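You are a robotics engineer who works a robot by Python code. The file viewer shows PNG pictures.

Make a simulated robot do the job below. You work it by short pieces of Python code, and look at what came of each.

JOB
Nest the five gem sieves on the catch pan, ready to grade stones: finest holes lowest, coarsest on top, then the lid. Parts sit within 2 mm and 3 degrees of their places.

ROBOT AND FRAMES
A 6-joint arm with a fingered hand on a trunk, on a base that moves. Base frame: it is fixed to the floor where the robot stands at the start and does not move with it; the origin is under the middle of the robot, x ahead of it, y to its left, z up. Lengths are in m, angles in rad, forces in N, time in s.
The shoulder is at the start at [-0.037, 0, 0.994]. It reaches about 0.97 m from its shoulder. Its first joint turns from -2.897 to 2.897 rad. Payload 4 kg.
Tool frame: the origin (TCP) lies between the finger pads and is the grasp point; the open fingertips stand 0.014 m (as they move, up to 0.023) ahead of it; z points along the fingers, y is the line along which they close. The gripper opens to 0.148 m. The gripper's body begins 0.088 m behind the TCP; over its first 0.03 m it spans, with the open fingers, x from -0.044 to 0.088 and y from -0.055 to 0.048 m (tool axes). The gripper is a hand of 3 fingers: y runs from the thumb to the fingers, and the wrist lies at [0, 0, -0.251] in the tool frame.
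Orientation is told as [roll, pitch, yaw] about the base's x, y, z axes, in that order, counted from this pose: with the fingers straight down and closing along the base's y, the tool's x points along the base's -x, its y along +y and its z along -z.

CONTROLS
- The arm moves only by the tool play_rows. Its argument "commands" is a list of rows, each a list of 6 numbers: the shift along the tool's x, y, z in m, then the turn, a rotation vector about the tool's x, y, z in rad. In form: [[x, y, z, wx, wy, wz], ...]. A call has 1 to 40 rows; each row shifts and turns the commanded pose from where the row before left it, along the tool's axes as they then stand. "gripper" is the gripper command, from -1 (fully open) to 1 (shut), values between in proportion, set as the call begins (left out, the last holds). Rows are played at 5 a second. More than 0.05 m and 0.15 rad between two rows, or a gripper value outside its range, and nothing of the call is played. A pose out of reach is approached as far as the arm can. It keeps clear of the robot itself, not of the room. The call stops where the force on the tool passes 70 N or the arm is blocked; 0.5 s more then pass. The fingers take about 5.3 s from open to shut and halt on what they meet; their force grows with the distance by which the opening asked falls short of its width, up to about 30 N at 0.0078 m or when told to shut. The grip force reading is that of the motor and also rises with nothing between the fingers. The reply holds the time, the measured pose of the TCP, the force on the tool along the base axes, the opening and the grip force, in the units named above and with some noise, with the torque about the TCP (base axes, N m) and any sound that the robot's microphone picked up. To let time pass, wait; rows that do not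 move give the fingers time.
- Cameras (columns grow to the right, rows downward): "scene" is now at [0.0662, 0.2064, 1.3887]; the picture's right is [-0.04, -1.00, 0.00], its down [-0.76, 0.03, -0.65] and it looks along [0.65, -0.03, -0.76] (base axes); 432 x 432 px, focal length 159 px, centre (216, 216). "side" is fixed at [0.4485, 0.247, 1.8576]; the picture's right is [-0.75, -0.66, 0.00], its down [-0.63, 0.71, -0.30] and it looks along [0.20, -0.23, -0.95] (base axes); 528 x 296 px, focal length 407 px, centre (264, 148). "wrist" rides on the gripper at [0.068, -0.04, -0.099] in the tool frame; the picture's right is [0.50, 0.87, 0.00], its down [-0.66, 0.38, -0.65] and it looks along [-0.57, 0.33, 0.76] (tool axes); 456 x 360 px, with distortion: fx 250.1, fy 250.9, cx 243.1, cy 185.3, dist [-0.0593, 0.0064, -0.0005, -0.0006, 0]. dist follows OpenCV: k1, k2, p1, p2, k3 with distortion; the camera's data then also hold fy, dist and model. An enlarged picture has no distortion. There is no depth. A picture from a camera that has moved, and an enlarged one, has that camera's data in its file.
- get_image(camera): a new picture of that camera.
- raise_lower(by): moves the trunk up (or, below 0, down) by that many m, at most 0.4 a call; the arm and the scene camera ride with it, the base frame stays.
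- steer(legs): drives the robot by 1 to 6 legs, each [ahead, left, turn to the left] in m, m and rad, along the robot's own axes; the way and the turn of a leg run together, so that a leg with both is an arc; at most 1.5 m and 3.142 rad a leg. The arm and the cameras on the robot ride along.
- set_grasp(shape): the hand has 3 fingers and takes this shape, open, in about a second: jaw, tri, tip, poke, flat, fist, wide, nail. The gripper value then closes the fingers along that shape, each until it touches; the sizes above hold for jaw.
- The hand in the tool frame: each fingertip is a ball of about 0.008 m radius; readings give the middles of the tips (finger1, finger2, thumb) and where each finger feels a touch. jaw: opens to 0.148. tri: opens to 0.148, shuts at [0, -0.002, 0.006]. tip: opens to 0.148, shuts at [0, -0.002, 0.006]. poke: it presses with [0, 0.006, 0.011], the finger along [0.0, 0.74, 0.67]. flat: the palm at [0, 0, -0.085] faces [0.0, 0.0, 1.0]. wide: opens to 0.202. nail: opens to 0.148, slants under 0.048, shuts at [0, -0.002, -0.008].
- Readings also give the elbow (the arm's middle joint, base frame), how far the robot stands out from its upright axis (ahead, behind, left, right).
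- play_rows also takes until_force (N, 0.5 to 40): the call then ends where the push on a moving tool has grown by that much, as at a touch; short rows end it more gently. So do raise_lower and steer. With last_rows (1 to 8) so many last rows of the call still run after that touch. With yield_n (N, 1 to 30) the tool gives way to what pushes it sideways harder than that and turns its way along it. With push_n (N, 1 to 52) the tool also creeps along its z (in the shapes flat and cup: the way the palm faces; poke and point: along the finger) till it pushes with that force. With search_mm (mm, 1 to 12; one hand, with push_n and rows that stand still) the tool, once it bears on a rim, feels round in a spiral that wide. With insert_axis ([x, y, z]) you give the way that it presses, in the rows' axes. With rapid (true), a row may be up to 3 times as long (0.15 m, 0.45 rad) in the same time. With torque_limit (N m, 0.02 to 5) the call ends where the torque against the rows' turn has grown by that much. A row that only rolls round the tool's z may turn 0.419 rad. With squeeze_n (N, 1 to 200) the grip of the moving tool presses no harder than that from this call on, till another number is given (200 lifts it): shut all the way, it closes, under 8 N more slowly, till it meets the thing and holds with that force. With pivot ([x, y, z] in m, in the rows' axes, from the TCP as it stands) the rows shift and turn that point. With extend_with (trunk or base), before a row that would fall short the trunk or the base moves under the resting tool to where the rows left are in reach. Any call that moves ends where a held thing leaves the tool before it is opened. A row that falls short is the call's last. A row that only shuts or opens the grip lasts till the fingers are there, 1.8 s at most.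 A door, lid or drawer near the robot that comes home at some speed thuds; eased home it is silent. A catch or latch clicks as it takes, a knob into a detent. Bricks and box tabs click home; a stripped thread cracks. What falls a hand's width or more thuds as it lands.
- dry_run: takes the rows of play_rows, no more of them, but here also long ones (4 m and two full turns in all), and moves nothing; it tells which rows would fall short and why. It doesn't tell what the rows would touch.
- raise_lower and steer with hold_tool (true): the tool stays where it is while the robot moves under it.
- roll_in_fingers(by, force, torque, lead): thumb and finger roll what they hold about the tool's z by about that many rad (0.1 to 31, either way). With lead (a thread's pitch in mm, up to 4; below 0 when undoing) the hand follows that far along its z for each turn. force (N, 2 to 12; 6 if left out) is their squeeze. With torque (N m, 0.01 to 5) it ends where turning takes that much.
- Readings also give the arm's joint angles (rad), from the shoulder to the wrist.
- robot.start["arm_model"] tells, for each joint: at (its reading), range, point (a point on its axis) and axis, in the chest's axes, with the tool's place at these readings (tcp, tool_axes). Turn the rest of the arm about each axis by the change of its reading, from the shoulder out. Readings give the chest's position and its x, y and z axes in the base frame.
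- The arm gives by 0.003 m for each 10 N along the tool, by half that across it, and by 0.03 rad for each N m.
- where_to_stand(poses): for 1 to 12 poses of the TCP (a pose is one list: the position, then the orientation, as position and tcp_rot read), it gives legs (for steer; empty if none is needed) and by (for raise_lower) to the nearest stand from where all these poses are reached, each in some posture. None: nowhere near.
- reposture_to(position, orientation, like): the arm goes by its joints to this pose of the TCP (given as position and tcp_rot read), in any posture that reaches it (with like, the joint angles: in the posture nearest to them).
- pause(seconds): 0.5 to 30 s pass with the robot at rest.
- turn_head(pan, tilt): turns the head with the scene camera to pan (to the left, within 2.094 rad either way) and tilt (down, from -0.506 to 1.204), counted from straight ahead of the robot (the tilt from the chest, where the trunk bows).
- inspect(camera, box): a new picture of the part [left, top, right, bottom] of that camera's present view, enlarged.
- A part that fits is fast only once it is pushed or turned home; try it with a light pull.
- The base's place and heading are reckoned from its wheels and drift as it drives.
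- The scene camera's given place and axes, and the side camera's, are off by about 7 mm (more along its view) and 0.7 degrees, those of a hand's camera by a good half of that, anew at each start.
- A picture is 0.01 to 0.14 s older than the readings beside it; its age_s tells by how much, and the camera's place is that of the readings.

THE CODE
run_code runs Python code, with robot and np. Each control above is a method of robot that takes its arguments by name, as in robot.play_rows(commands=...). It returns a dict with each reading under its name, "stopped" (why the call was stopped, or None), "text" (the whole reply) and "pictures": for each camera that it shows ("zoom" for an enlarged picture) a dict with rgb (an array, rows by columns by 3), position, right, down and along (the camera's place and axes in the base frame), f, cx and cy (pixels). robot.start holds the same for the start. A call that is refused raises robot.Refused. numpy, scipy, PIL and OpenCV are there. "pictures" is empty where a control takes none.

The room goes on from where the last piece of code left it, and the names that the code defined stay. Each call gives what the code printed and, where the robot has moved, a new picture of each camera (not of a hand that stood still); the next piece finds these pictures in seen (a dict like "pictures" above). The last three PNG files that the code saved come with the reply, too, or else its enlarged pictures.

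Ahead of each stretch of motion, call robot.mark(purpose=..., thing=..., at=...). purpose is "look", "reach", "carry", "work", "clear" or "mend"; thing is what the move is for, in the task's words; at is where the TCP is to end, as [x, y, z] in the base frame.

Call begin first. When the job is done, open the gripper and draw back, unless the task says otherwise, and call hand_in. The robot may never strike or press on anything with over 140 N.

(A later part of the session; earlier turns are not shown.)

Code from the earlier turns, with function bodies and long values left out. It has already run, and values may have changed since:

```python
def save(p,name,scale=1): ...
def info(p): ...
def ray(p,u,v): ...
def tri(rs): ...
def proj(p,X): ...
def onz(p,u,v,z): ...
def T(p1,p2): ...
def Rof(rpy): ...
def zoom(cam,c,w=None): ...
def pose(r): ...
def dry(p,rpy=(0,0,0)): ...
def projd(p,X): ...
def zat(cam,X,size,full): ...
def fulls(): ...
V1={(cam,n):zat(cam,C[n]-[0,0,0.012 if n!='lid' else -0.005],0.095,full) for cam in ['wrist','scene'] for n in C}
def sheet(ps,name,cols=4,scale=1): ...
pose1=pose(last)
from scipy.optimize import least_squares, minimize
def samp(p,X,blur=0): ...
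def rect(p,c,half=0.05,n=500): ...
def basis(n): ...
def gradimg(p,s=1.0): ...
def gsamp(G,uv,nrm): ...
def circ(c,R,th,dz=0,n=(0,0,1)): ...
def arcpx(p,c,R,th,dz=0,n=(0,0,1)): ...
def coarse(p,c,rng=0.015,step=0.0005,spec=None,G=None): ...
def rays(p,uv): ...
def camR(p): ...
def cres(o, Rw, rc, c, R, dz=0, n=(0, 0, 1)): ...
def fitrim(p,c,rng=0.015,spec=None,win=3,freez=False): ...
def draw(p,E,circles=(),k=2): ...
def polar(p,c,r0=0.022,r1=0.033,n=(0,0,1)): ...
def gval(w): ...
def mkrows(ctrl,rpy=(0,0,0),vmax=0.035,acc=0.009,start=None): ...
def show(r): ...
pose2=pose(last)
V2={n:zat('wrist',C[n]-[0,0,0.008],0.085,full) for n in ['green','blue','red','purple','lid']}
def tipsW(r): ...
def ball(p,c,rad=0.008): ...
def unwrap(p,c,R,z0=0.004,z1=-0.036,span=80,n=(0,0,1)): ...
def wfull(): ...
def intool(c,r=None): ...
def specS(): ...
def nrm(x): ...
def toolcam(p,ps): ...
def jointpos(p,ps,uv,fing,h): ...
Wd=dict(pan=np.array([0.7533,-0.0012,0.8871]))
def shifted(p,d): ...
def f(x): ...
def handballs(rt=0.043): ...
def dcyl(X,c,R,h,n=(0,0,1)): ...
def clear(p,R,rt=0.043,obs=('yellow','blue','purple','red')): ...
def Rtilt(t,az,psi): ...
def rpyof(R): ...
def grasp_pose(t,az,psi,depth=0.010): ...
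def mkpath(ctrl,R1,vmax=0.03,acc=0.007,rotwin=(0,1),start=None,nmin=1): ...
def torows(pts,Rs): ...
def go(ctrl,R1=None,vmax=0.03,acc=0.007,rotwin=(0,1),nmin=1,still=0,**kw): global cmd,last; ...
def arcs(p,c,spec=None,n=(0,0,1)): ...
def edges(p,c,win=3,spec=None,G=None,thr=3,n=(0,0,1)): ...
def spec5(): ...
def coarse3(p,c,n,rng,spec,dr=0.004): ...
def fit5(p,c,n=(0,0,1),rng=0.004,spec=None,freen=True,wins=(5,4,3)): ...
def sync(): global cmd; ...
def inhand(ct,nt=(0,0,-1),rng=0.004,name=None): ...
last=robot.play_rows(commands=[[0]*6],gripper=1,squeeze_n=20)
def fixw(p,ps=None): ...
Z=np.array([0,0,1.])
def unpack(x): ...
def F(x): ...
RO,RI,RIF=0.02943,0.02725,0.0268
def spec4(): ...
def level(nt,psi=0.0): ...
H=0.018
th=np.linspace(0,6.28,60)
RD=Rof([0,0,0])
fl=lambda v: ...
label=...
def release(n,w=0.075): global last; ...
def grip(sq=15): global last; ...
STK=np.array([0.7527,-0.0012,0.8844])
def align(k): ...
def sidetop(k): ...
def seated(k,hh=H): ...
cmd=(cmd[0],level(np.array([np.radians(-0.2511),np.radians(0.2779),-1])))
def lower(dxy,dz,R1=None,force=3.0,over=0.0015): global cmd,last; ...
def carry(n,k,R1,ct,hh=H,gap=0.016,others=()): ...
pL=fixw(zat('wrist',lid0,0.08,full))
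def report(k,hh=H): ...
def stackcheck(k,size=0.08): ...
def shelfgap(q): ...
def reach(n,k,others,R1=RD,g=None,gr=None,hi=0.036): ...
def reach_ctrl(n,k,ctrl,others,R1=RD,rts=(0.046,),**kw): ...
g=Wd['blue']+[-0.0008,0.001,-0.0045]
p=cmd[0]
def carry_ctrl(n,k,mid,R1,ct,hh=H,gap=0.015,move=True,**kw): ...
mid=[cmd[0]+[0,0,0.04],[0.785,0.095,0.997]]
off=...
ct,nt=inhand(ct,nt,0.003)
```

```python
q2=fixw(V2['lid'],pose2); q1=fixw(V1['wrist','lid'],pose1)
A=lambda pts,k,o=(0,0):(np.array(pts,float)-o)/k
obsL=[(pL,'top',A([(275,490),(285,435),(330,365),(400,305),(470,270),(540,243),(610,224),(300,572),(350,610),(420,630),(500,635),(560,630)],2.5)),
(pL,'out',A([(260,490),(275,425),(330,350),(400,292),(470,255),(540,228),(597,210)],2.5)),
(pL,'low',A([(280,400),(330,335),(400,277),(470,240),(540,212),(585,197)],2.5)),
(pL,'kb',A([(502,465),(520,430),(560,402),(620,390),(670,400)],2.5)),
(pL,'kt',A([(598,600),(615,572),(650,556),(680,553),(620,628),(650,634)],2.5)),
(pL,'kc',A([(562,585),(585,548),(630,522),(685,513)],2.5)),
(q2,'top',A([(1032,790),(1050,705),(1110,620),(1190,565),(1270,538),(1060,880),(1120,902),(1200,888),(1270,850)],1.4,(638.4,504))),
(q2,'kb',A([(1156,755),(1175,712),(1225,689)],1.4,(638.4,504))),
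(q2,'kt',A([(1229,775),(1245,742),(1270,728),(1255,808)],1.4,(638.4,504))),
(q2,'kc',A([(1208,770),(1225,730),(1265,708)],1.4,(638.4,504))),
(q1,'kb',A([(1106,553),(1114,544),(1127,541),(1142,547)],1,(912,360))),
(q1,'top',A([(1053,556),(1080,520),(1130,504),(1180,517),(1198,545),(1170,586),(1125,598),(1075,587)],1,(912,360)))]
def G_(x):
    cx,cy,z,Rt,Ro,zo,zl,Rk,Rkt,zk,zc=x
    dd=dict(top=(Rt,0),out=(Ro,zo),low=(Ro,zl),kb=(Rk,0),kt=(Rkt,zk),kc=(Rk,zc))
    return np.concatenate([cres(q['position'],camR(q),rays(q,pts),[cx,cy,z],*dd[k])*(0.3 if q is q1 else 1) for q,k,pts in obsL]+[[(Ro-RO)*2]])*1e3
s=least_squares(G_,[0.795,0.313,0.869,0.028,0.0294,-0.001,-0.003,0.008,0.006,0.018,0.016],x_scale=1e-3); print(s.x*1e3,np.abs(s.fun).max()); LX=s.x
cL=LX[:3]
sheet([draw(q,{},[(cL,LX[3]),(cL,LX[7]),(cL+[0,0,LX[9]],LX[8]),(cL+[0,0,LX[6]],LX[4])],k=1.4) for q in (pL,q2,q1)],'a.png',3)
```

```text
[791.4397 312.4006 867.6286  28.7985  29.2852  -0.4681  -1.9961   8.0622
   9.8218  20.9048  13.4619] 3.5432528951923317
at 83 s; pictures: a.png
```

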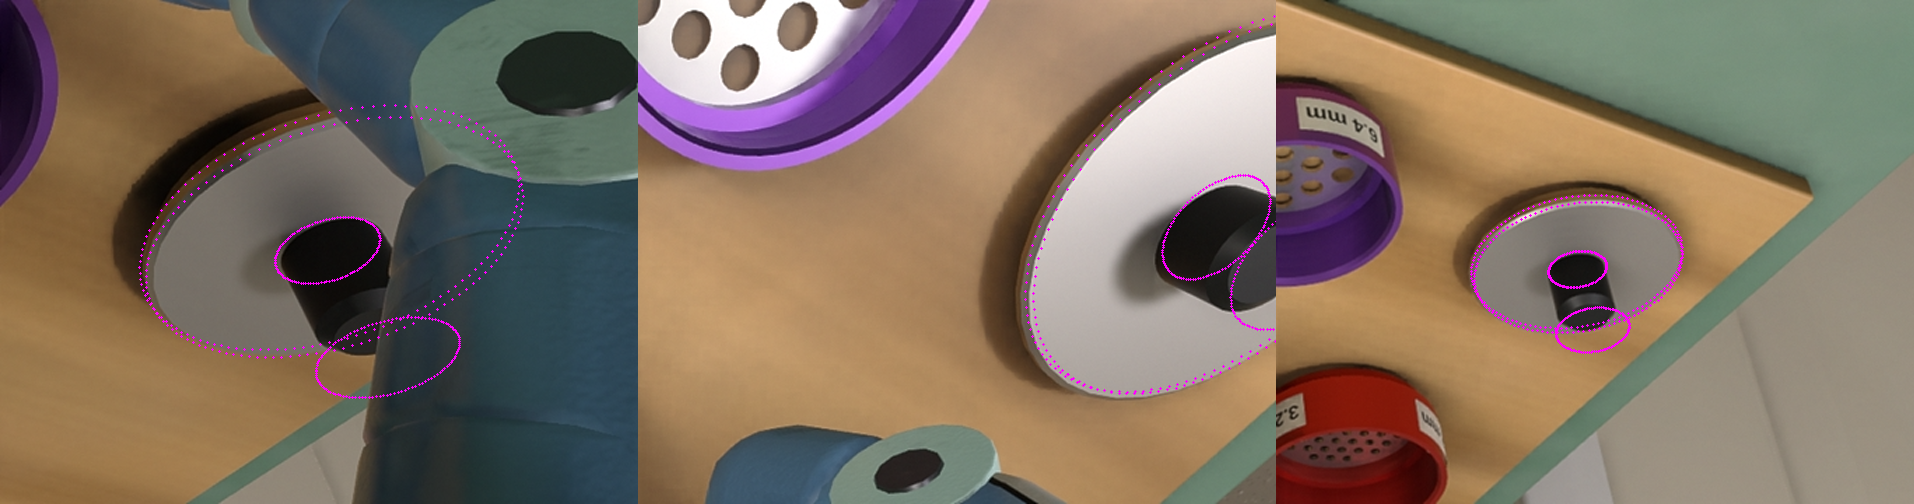

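```python
release('blue',0.074)
assert last['width']>0.07
c0=stackcheck(5,size=0.085)
p=cmd[0]; e=p+[0,0.004,0.032]
robot.mark(purpose='clear',thing=label['blue'],at=fl(e))
print('shelf',shelfgap(e)); go([p+[0,0,0.028],e],RD,0.016,0.008)
g=np.array([0.7912,0.3130,0.8830])
ctrl=[e+[0,0.04,0.008],g+[0,-0.01,0.085],g+[0,0,0.03],g]
pts,Rs=mkpath(ctrl,RD,0.004,0.006)
gs=min((dcyl(B_[:,:3]@R.T+q,STK+[0,0,5*H],RO,0.15)-B_[:,3]).min() for B_ in (handballs(0.046),handballs(0.035),handballs(0.024)) for q,R in zip(pts,Rs)); sg=min(shelfgap(q) for q in pts); print(gs,sg); assert gs>0.009 and sg>0.02
robot.mark(purpose='reach',thing='lid (by its knob)',at=fl(g))
go(ctrl,RD,0.032,0.006,gripper=gval(0.032))
full=fulls(); pl=fixw(zat('wrist',cL+[0,0,0.004],0.07,full))
save(draw(pl,{},[(cL,LX[3]),(cL,LX[7]),(cL+[0,0,0.016],0.006)]+[ball(pl,t) for t in tipsW(last)],k=3),'lid.png')
save(sidetop(5),'top5.png',2)
```

```text
time_s: 84.6 | position: [0.752, -0.0023, 0.9687] | tcp_rot: [-0.004, 0.002, -0.005] | force: [-0.1, 0.0, -0.3] | mean force: [0.1, 0.0, 1.1] | wrist_torque: [0.0, 0.02, 0.02] | width: 0.0741 | gripper_force: 0.0 | fingertips: [[0.039, 0.0221, 0.0062], [-0.0392, 0.0226, 0.0057], [0.0006, -0.0446, 0.006]] | joint angles: [0.253, 0.569, 0.0, 1.478, 0.037, 0.965, -1.841] | elbow: [0.4551, 0.084, 1.3845] | joints allow a turn about the tool's z of: [4.712, -1.047] | chest position: [0.1651, 0.142, 1.1264] | stops so far: 1
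pan [ 0.7528 -0.0015  0.8844] 0.046
1 [ 0.6132  0.4174 18.    ] 0.101
2 [ 0.4141 -0.1637 36.    ] 0.15
3 [-0.1002  0.418  54.    ] 0.039
4 [ 0.4309 -0.0263 72.    ] 0.202
5 [-0.2771  0.6156 90.    ] 0.04
shelf 0.04085074294584745
time_s: 85.9 | position: [0.7527, 0.0035, 0.9997] | tcp_rot: [-0.004, 0.002, -0.005] | force: [0.1, 0.3, 0.7] | wrist_torque: [0.02, 0.01, 0.01] | width: 0.0741 | gripper_force: 0.1 | fingertips: [[0.039, 0.0221, 0.0062], [-0.0392, 0.0226, 0.0057], [0.0006, -0.0446, 0.006]] | joint angles: [0.246, 0.525, 0.0, 1.457, 0.033, 1.03, -1.833] | elbow: [0.4481, 0.0845, 1.3961] | joints allow a turn about the tool's z of: [4.712, -1.047] | chest position: [0.1651, 0.1421, 1.1264] | stops so far: 1
   meas-cmd [0.8276 1.4932 0.3874] [-0.004  0.002 -0.005]
0.010757368795121486 0.03125331005584257
time_s: 89.8 | position: [0.7916, 0.311, 0.8832] | tcp_rot: [-0.003, 0.003, -0.007] | force: [0.3, -0.1, 0.6] | wrist_torque: [0.0, -0.01, 0.02] | width: 0.033 | gripper_force: 0.0 | fingertips: [[0.0206, 0.0121, 0.0059], [-0.0207, 0.0121, 0.0059], [-0.0003, -0.0243, 0.0052]] | joint angles: [-0.288, 0.81, 0.0, 1.288, -0.051, 0.92, -1.255] | elbow: [0.5105, 0.2238, 1.3126] | joints allow a turn about the tool's z of: [4.189, -1.745] | chest position: [0.1651, 0.1421, 1.1264] | stops so far: 1
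   meas-cmd [ 0.4 -2.   0.2] [-0.003  0.003 -0.007]
top rim off the pan axis (mm) [ 0.1211 -0.3396] 0.142
at 90 s; pictures: scene, wrist, side, chk.png, lid.png, top5.png
```

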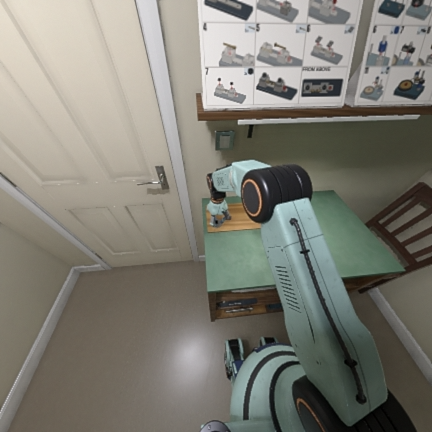

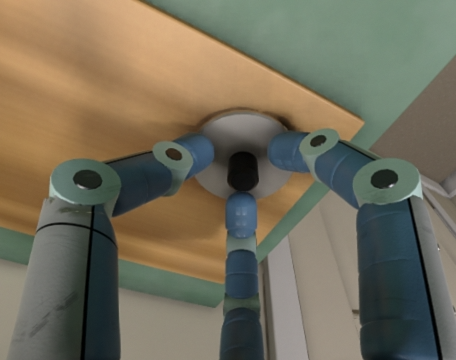

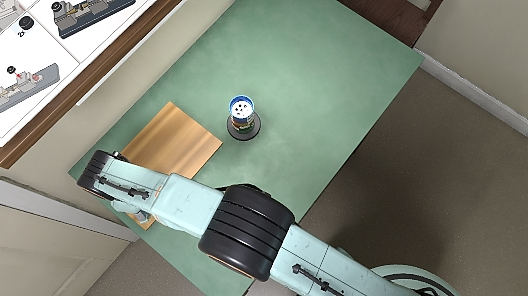

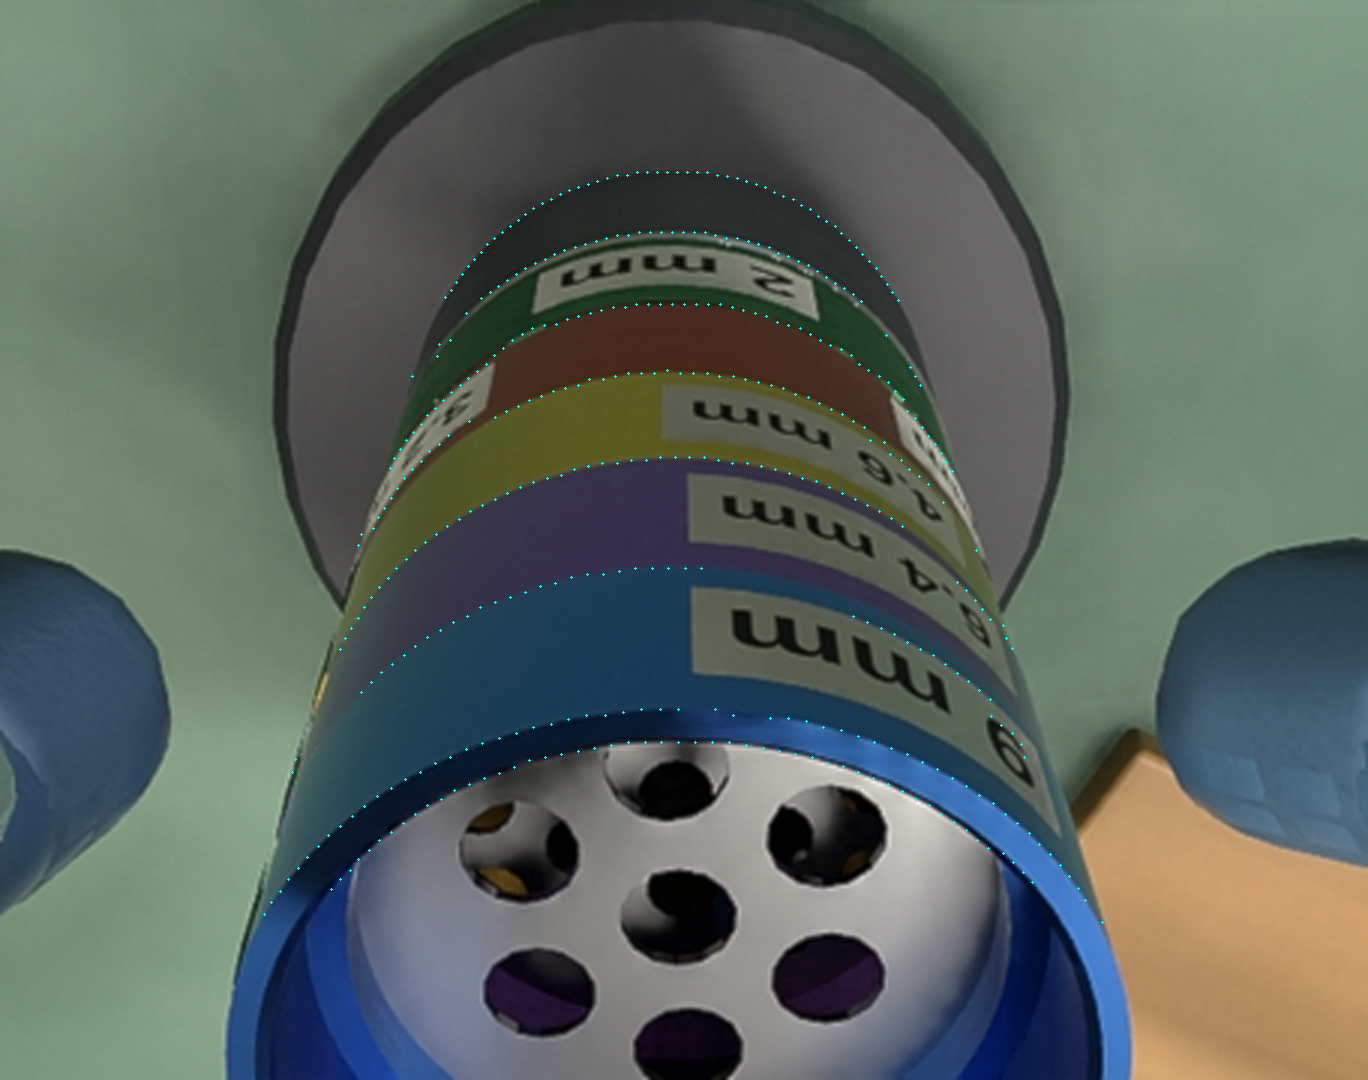

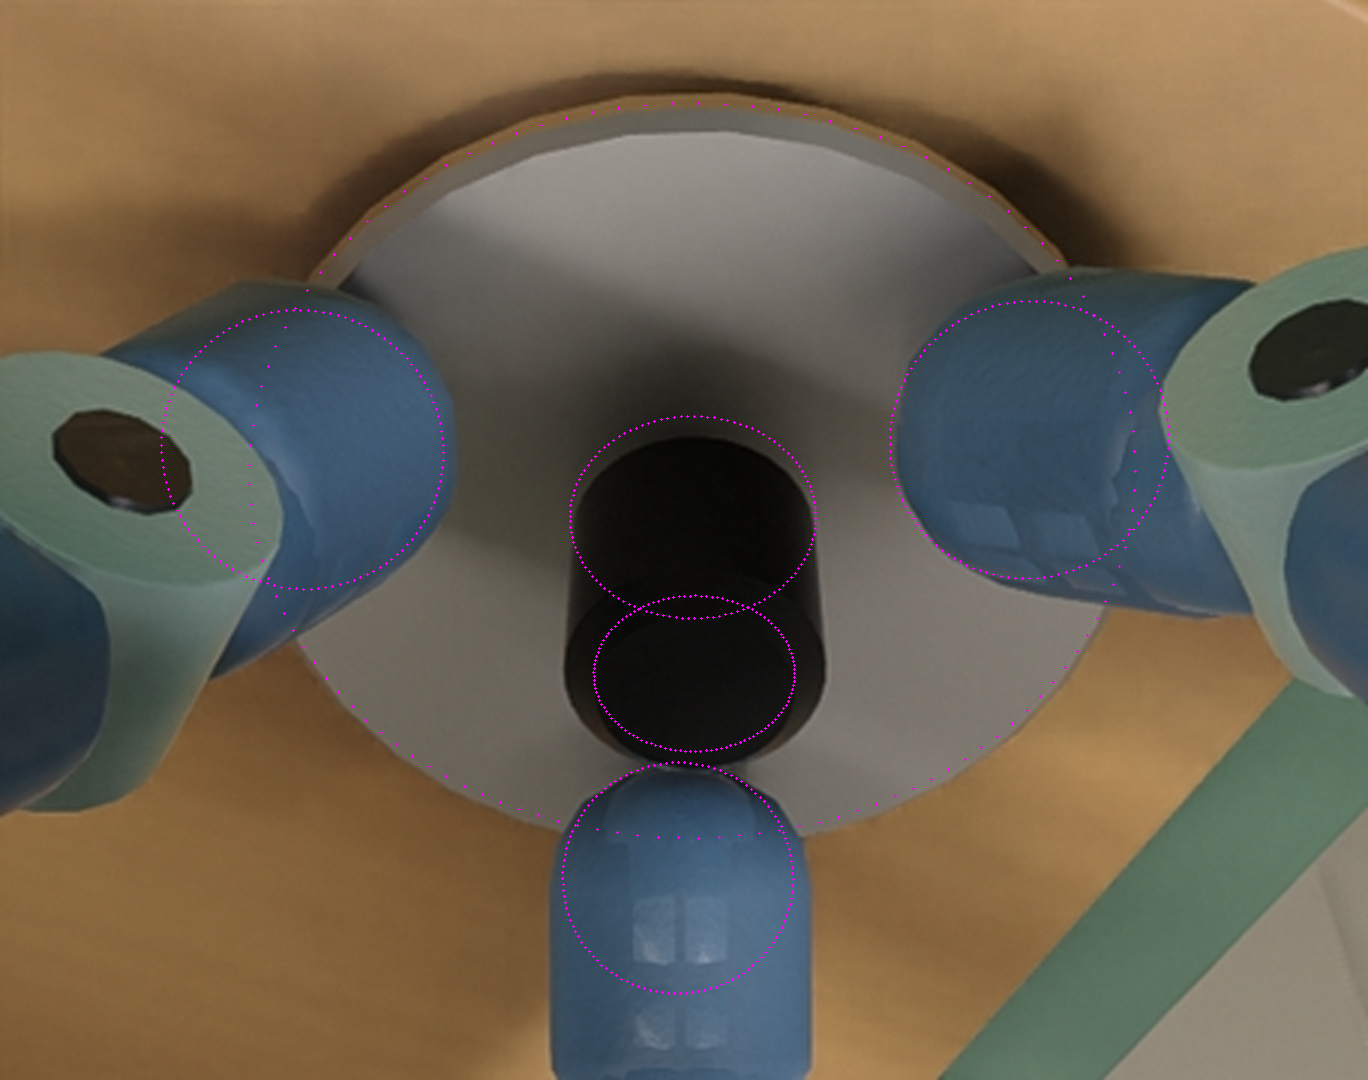

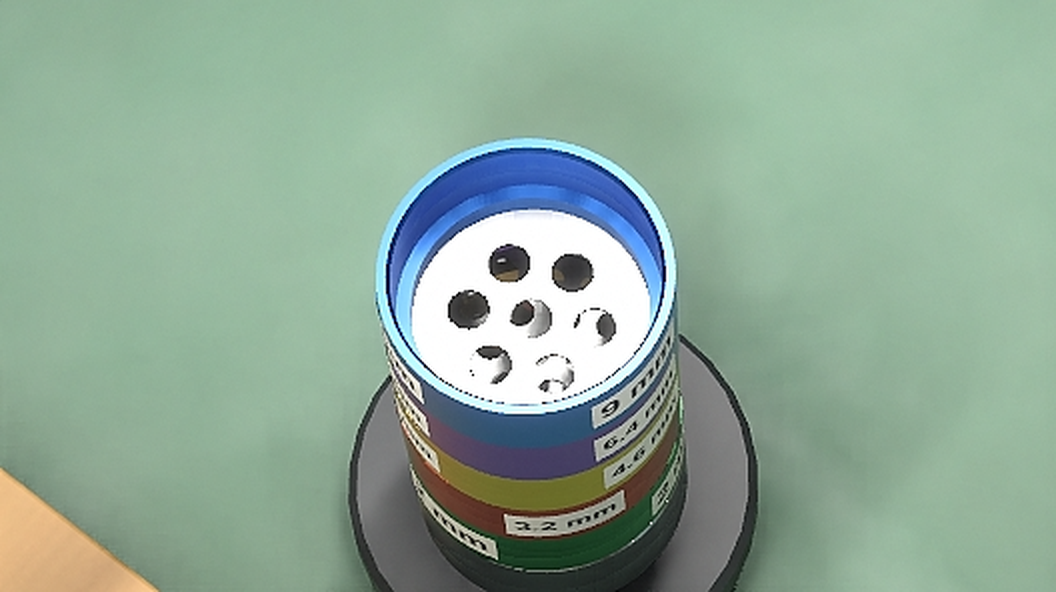

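```python
specL=[('tf',0.0283,0,-60,60),('tn',0.0283,0,128,232),('on',0.0293,-0.001,128,232),('ln',0.0293,-0.003,135,225),('kb',0.00795,0,110,250)]
def inhandL(ct,nt=(0,0,-1),rng=0.003,name=None,freen=True):
    P,R=pose(last); c=P+R@np.array(ct); n=R@np.array(nt,float)
    p=fixw(zat('wrist',c+n*0.002,0.066,wfull()))
    c,n,E,m=fit5(p,c,n,rng,specL,freen=freen,wins=(3,2.5,2.5)); ct,nt=R.T@(c-P),R.T@n
    print('lid in hand',ct*1e3,'tilt deg',np.degrees(nt[:2]),'res',round(m,3),'world',c,n)
    if name: save(draw(p,E,k=2.5),name)
    return ct,nt
ct,nt=inhandL(intool(cL+[0.001,0.0005,0]),pose(last)[1].T@Z,0.003,'lid.png',False)
_=inhandL(ct,nt,0)
```

```text
lid in hand [-0.6672  1.9297 14.8277] tilt deg [ 0.1719 -0.1719] res 0.036 world [0.7922 0.3129 0.8684] [-0.  0.  1.]
lid in hand [-0.602   1.9075 14.7101] tilt deg [ 0.0612 -0.0743] res 0.044 world [0.7922 0.3129 0.8685] [0.0019 0.0017 1.    ]
at 90 s; pictures: lid.png
```

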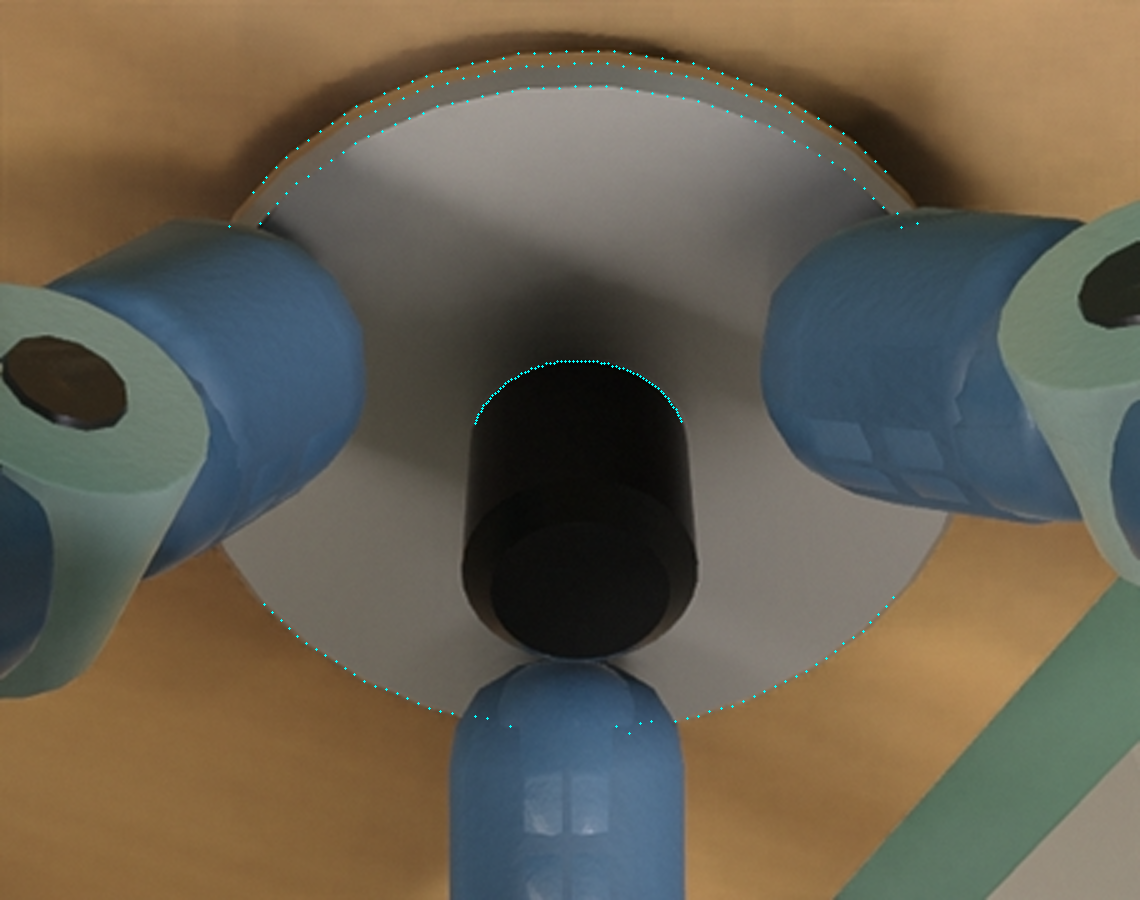

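```python
go([cmd[0]+[0.0005,0.0014,-0.0013]],None,0.01,0.02,gripper=1,squeeze_n=14,still=4)
ct,nt=inhandL(ct+[0,-0.001,-0.001],nt,0.003)
assert last['gripper_force']>8 and ct[2]<0.0155
robot.mark(purpose='carry',thing='lid onto the stack',at=fl(STK+[0,0,5*H+0.003]-RD@ct))
go([cmd[0]+[0,0,0.012]],None,0.01,0.006)
ct,nt=inhandL(ct,nt,0.003,'lid.png')
```

```text
time_s: 91.3 | position: [0.792, 0.3126, 0.881] | tcp_rot: [-0.004, 0.002, -0.005] | force: [0.9, -0.7, 0.1] | mean force: [0.04, 0.09, 0.85] | wrist_torque: [0.01, -0.03, 0.0] | width: 0.0128 | gripper_force: 13.9 | fingertips: [[0.0104, 0.0055, 0.0051], [-0.0121, 0.0063, 0.0049], [-0.0008, -0.0134, 0.005]] | touch: [[0.0064, 0.0039, 0.0058], [-0.0083, 0.0037, 0.006], [-0.0019, -0.0082, 0.0045]] | joint angles: [-0.288, 0.812, 0.0, 1.288, -0.051, 0.918, -1.253] | elbow: [0.5071, 0.2237, 1.3144] | joints allow a turn about the tool's z of: [4.189, -1.745] | chest position: [0.1651, 0.1421, 1.1264] | stops so far: 1
   meas-cmd [ 0.3 -1.8 -0.7] [-0.004  0.002 -0.005]
lid in hand [ 0.0659  0.2106 13.8379] tilt deg [ 0.0368 -0.0712] res 0.047 world [0.7919 0.3128 0.8672] [0.0014 0.0028 1.    ]
time_s: 92.2 | position: [0.7931, 0.3134, 0.8918] | tcp_rot: [-0.003, 0.0, -0.005] | force: [0.4, 0.1, -1.0] | wrist_torque: [-0.01, 0.0, -0.02] | width: 0.0133 | gripper_force: 14.1 | fingertips: [[0.0104, 0.0055, 0.0051], [-0.0121, 0.0063, 0.0049], [-0.0008, -0.0134, 0.005]] | touch: [[0.0071, 0.0037, 0.0046], [-0.0077, 0.0036, 0.0044], [-0.0007, -0.008, 0.0057]] | joint angles: [-0.29, 0.796, 0.0, 1.283, -0.051, 0.937, -1.253] | elbow: [0.5033, 0.224, 1.3169] | joints allow a turn about the tool's z of: [4.189, -1.745] | chest position: [0.1651, 0.142, 1.1264] | stops so far: 1
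   meas-cmd [ 1.4 -1.  -1.9] [-0.003  0.    -0.005]
lid in hand [ 0.1209  0.1766 13.1693] tilt deg [-0.4646 -0.1408] res 0.041 world [0.793  0.3135 0.8786] [0.0081 0.0005 1.    ]
at 92 s; pictures: scene, wrist, side, lid.png
```

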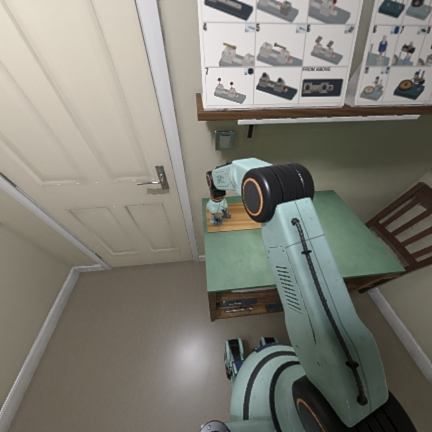

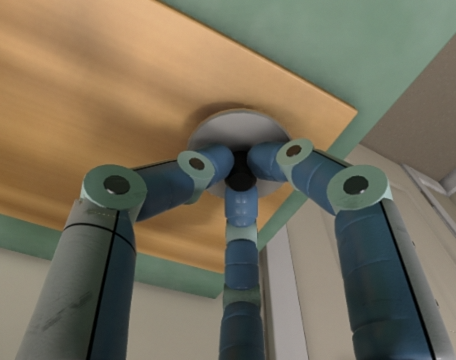

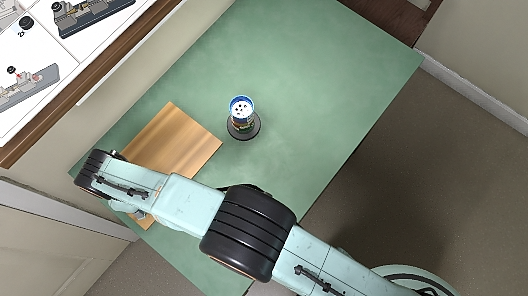

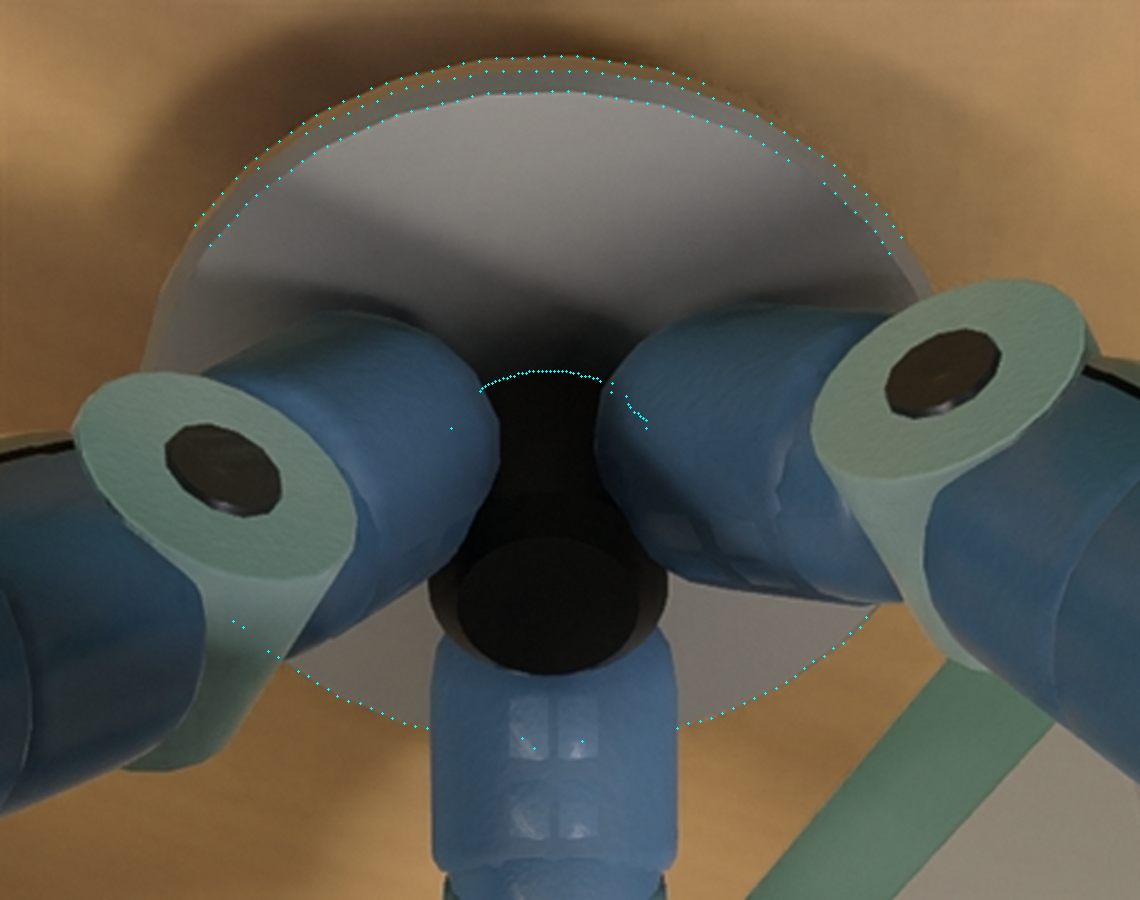

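```python
carry_ctrl('lid',5,[cmd[0]+[0,-0.01,0.05],[0.755,0.10,1.024]],RD,ct,hh=0.003)
if not last['stopped']:
    ct,nt=inhandL(ct,nt,0.003,'lid.png')
    c0=stackcheck(5,size=0.085); P,R=pose(last); hc=P+R@ct
    print('lid from pan axis',(hc-R@nt*0.007-c0)*1e3,'cmd centre',cmd[0]+cmd[1]@ct)
```

```text
gaps: stack 10.0 (far 21.0) shelf 23.8 top z 1.022
time_s: 96.7 | position: [0.7543, -0.0013, 1.0069] | tcp_rot: [-0.004, 0.002, -0.005] | force: [0.7, -0.6, 0.2] | wrist_torque: [0.03, -0.03, -0.04] | width: 0.0132 | gripper_force: 13.9 | fingertips: [[0.0104, 0.0055, 0.0051], [-0.0121, 0.0063, 0.0049], [-0.0008, -0.0134, 0.005]] | touch: [[0.0068, 0.004, 0.0051], [-0.008, 0.0043, 0.0052], [-0.0009, -0.008, 0.0054]] | joint angles: [0.253, 0.527, 0.0, 1.433, 0.035, 1.054, -1.838] | elbow: [0.45, 0.0836, 1.3962] | joints allow a turn about the tool's z of: [4.712, -1.047] | chest position: [0.1651, 0.142, 1.1264] | stops so far: 1
   meas-cmd [1.4791 0.0766 0.3307] [-0.004  0.002 -0.005]
lid in hand [ 0.0953  0.1532 13.2016] tilt deg [-0.4585  0.1811] res 0.038 world [ 0.7542 -0.0012  0.9937] [0.01   0.0071 0.9999]
pan [ 0.7527 -0.0016  0.8844] 0.041
1 [ 0.5257  0.303  18.    ] 0.148
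2 [ 0.6701 -0.2098 36.    ] 0.151
3 [ 0.1308  0.2642 54.    ] 0.126
4 [-0.0716  0.2872 72.    ] 0.114
5 [-0.3668  0.6598 90.    ] 0.047
lid from pan axis [  1.373    0.3177 102.2986] cmd centre [ 0.7527 -0.0012  0.9934]
at 97 s; pictures: scene, wrist, side, lid.png, chk.png
```

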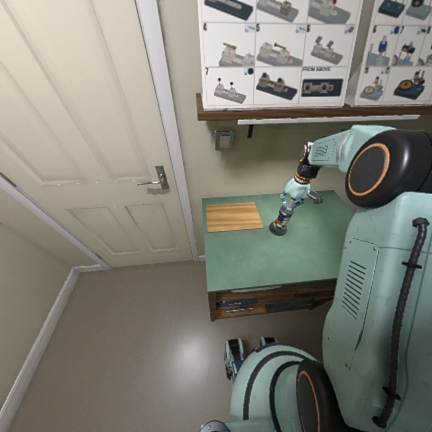

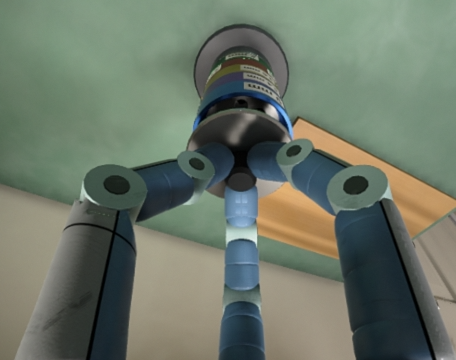

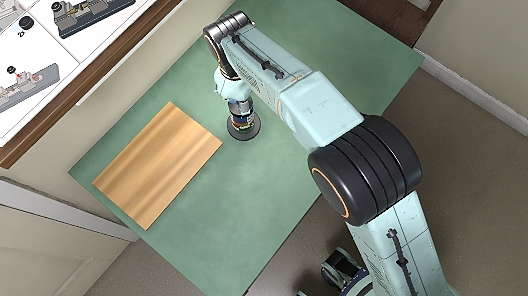

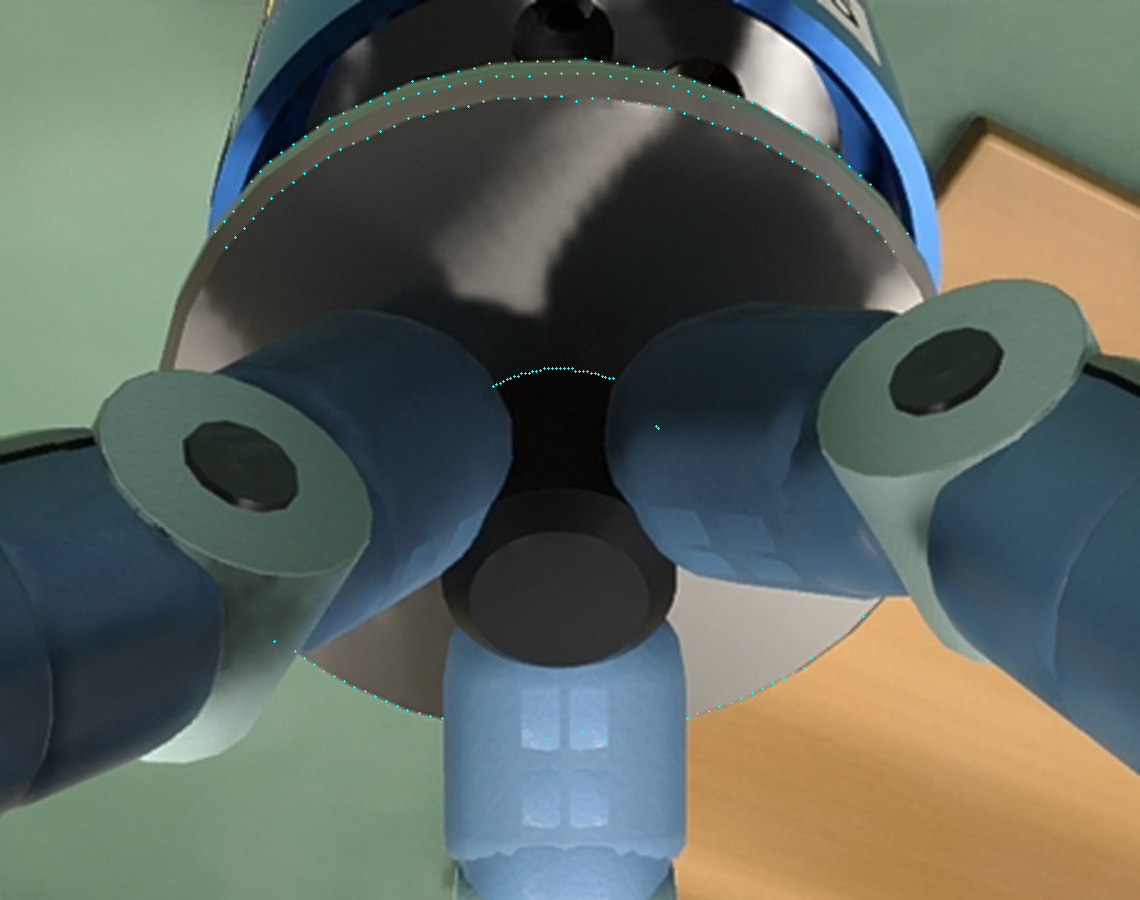

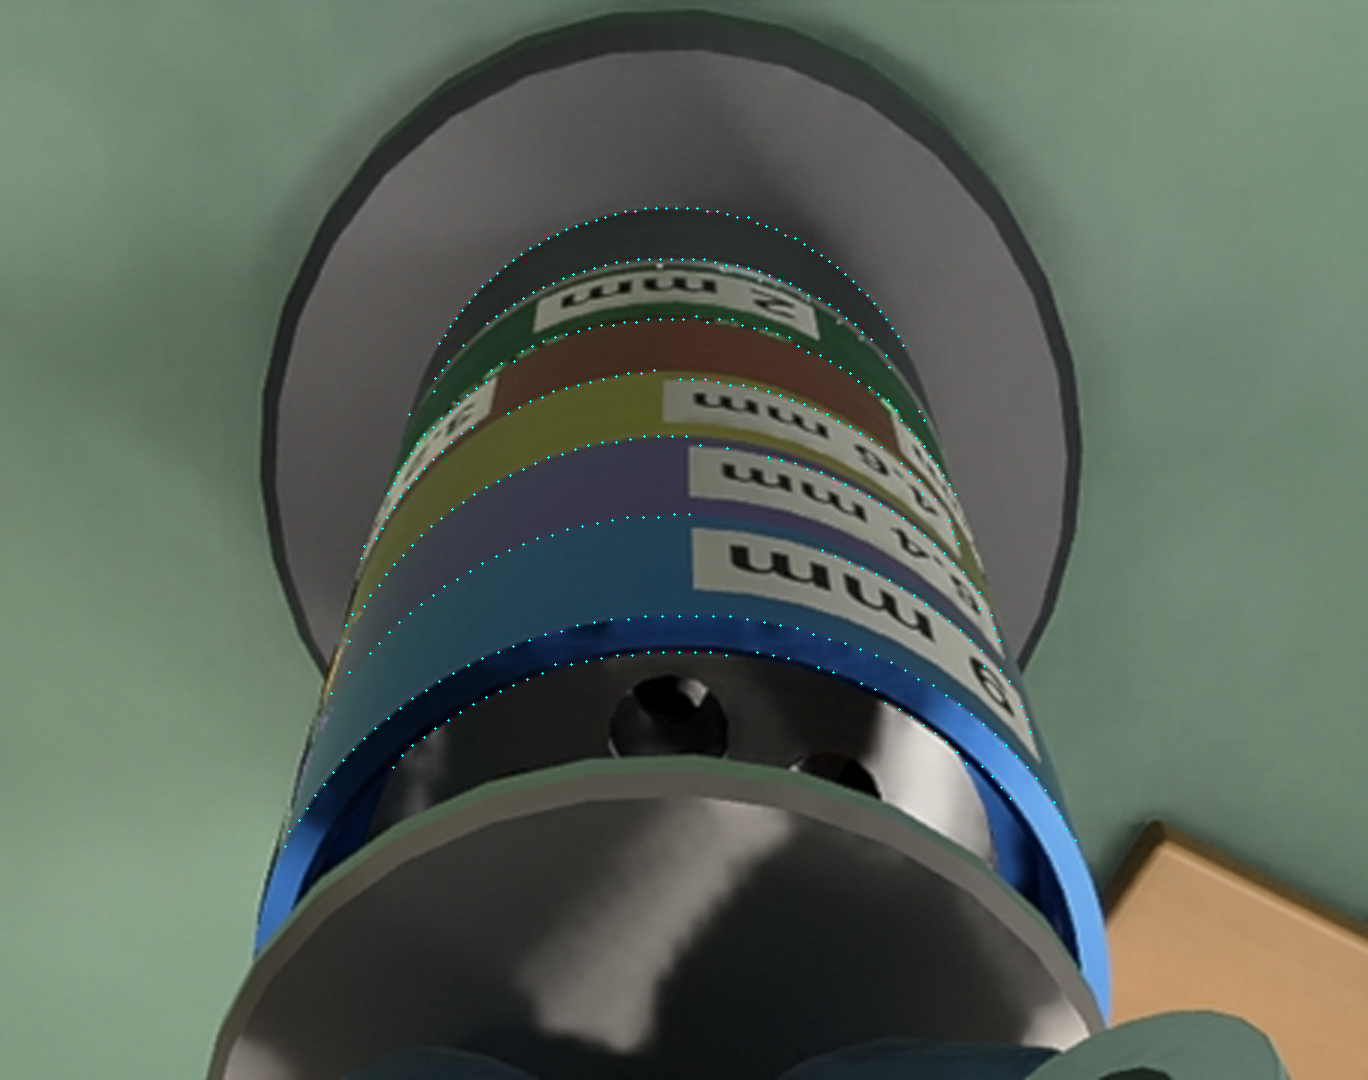

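```python
lower([-0.0009,0.0003],hc[2]-0.003-(STK[2]+5*H),force=5.0,over=0.003)
ct,nt=inhandL(ct,nt,0.003); seated(5,0.003)
```

```text
time_s: 99.3 | position: [0.751, -0.0015, 0.9913] | tcp_rot: [-0.003, 0.0, -0.005] | force: [0.4, 0.9, 1.0] | wrist_torque: [0.02, -0.02, -0.01] | width: 0.0132 | gripper_force: 14.0 | fingertips: [[0.0104, 0.0055, 0.0051], [-0.0121, 0.0063, 0.0049], [-0.0008, -0.0134, 0.005]] | touch: [[0.0069, 0.0035, 0.006], [-0.0084, 0.0041, 0.0066], [-0.0011, -0.0078, 0.0054]] | joint angles: [0.255, 0.539, 0.0, 1.459, 0.037, 1.014, -1.841] | elbow: [0.4494, 0.0812, 1.3936] | joints allow a turn about the tool's z of: [4.712, -1.047] | chest position: [0.165, 0.1421, 1.1264] | stops so far: 1 | stopped in row 10: the force on the tool changed by as much as was asked; the commanded pose now lies on the row's line, as far along as the tool got
went down 15.6 of 16.3
lid in hand [-0.0494  0.1692 13.3195] tilt deg [ 0.1189 -0.0623] res 0.036 world [ 0.7511 -0.0014  0.978 ] [-0.0021  0.0019  1.    ]
held rim [ 0.7511 -0.0014  0.978 ] [-0.0021  0.0019  1.    ] gap mm 0.6
at 99 s; pictures: scene, wrist, side, seat5.png, seat5s.png
```

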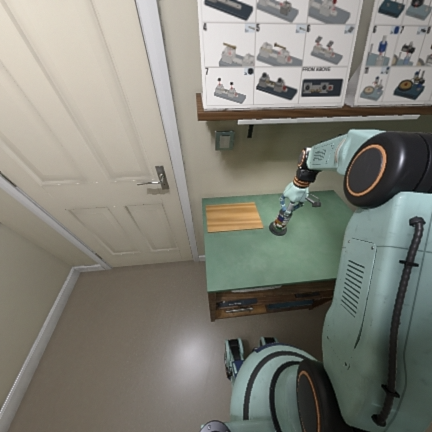

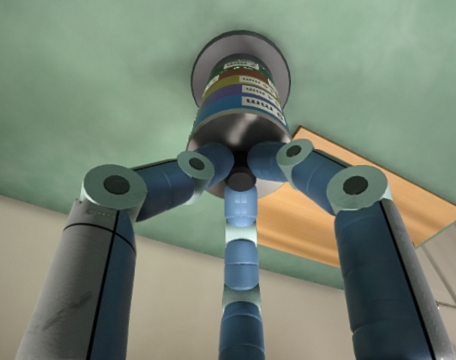

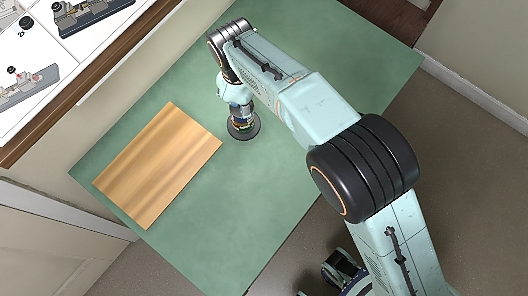

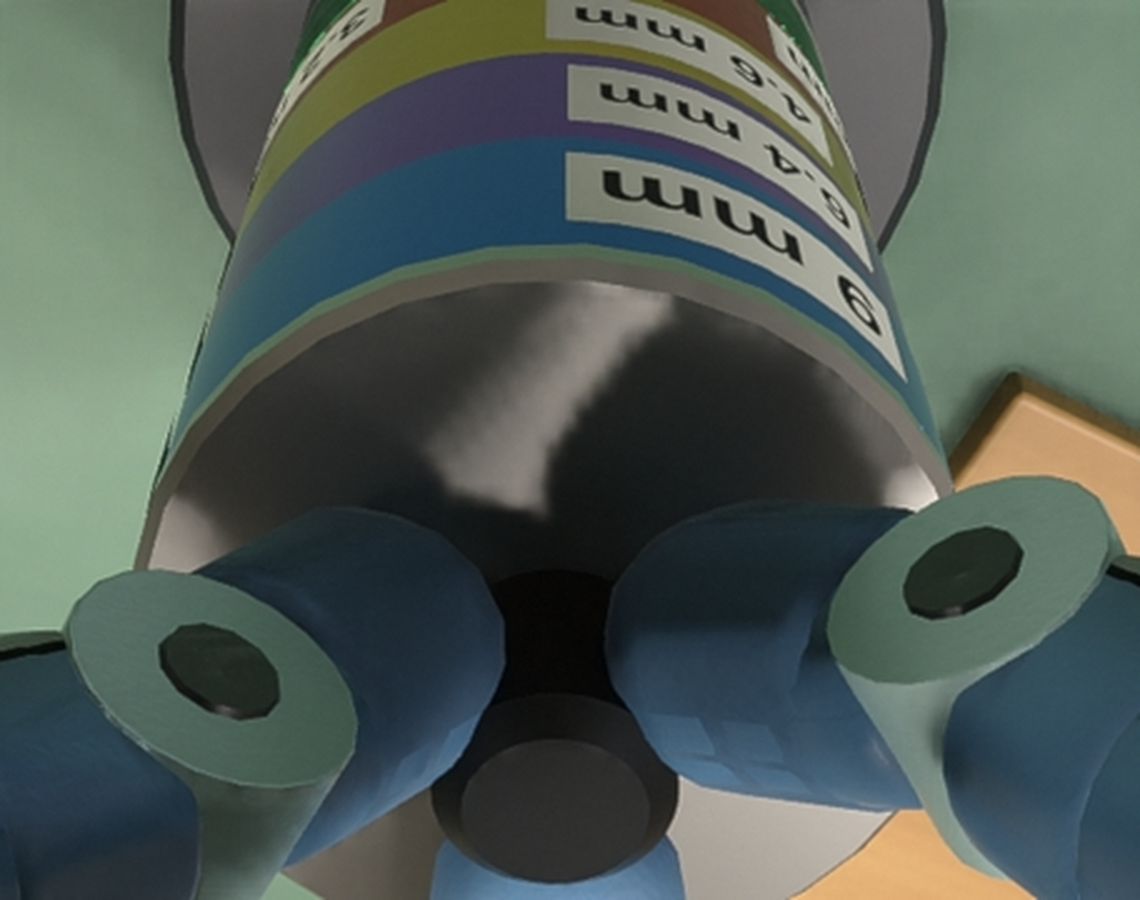

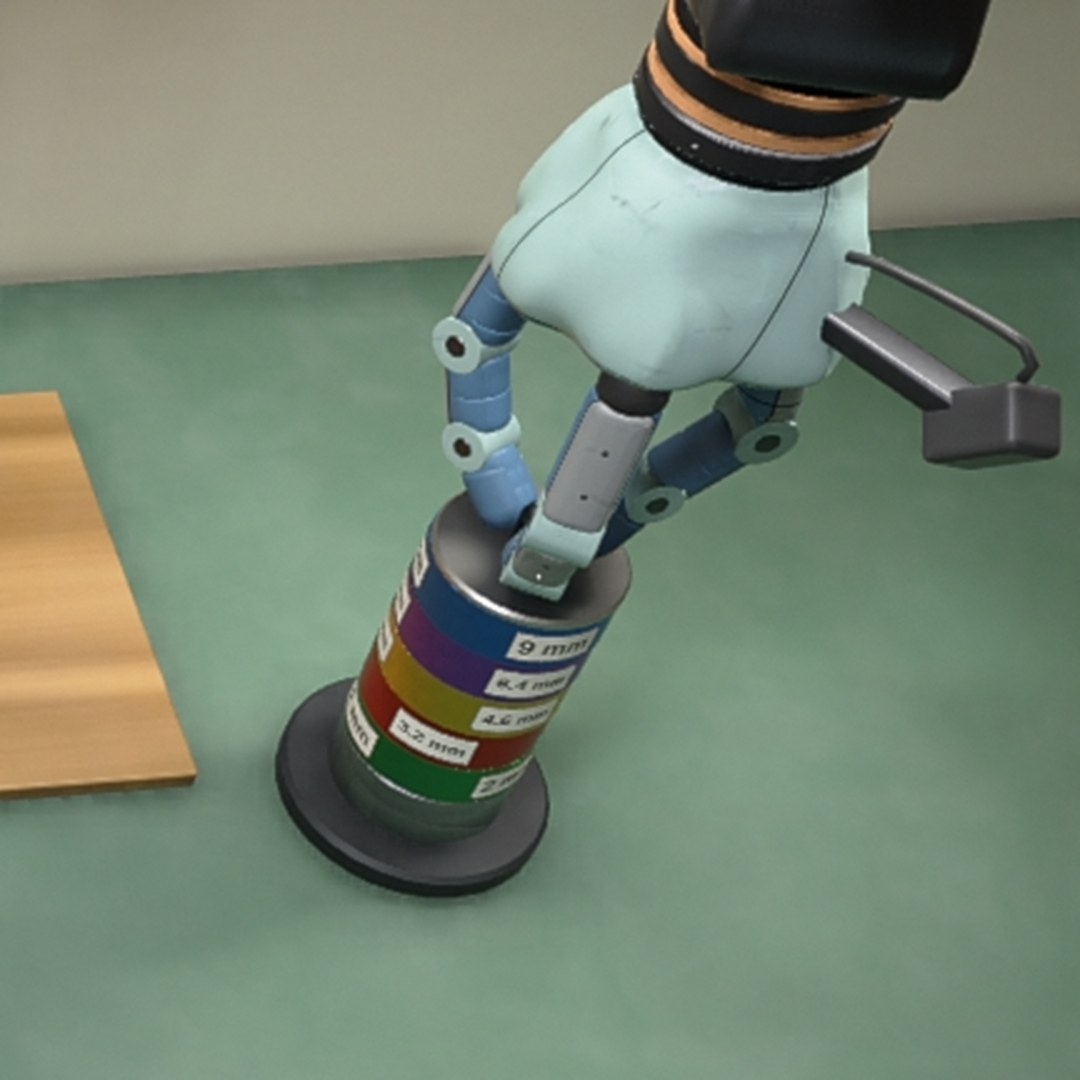

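```python
def stackcheck2(size=0.09):
    full=fulls(); pq=fixw(zat('wrist',STK+[-0.015,-0.009,0.05],size,full)); EE={}
    c0,E,m=fitrim(pq,STK,0.002,[('oc',RO,-0.0005,122,238),('ft',RO,-0.0215,125,235)],win=3); EE.update(E); print('pan',c0,round(m,3)); c=c0
    for j in range(1,5):
        c,E,m=fitrim(pq,c+[0,0,H],0.0005,[('t%d'%j,RO,0,120,240)],win=2); EE.update(E); print(j,(c-c0)*1e3,round(m,3))
    save(draw(pq,EE,k=3),'chk.png'); return c0
c0=stackcheck2(); P,R=pose(last); print('lid',(P+R@ct-c0)*1e3)
```

```text
pan [ 0.7521 -0.0009  0.8844] 0.061
1 [ 0.3968  0.2066 18.    ] 0.135
2 [ 0.5237 -0.423  36.    ] 0.147
3 [ 0.0909 -0.1649 54.    ] 0.115
4 [-0.1143 -0.4008 72.    ] 0.129
lid [-1.0398 -0.5101 93.58  ]
at 99 s; pictures: chk.png
```

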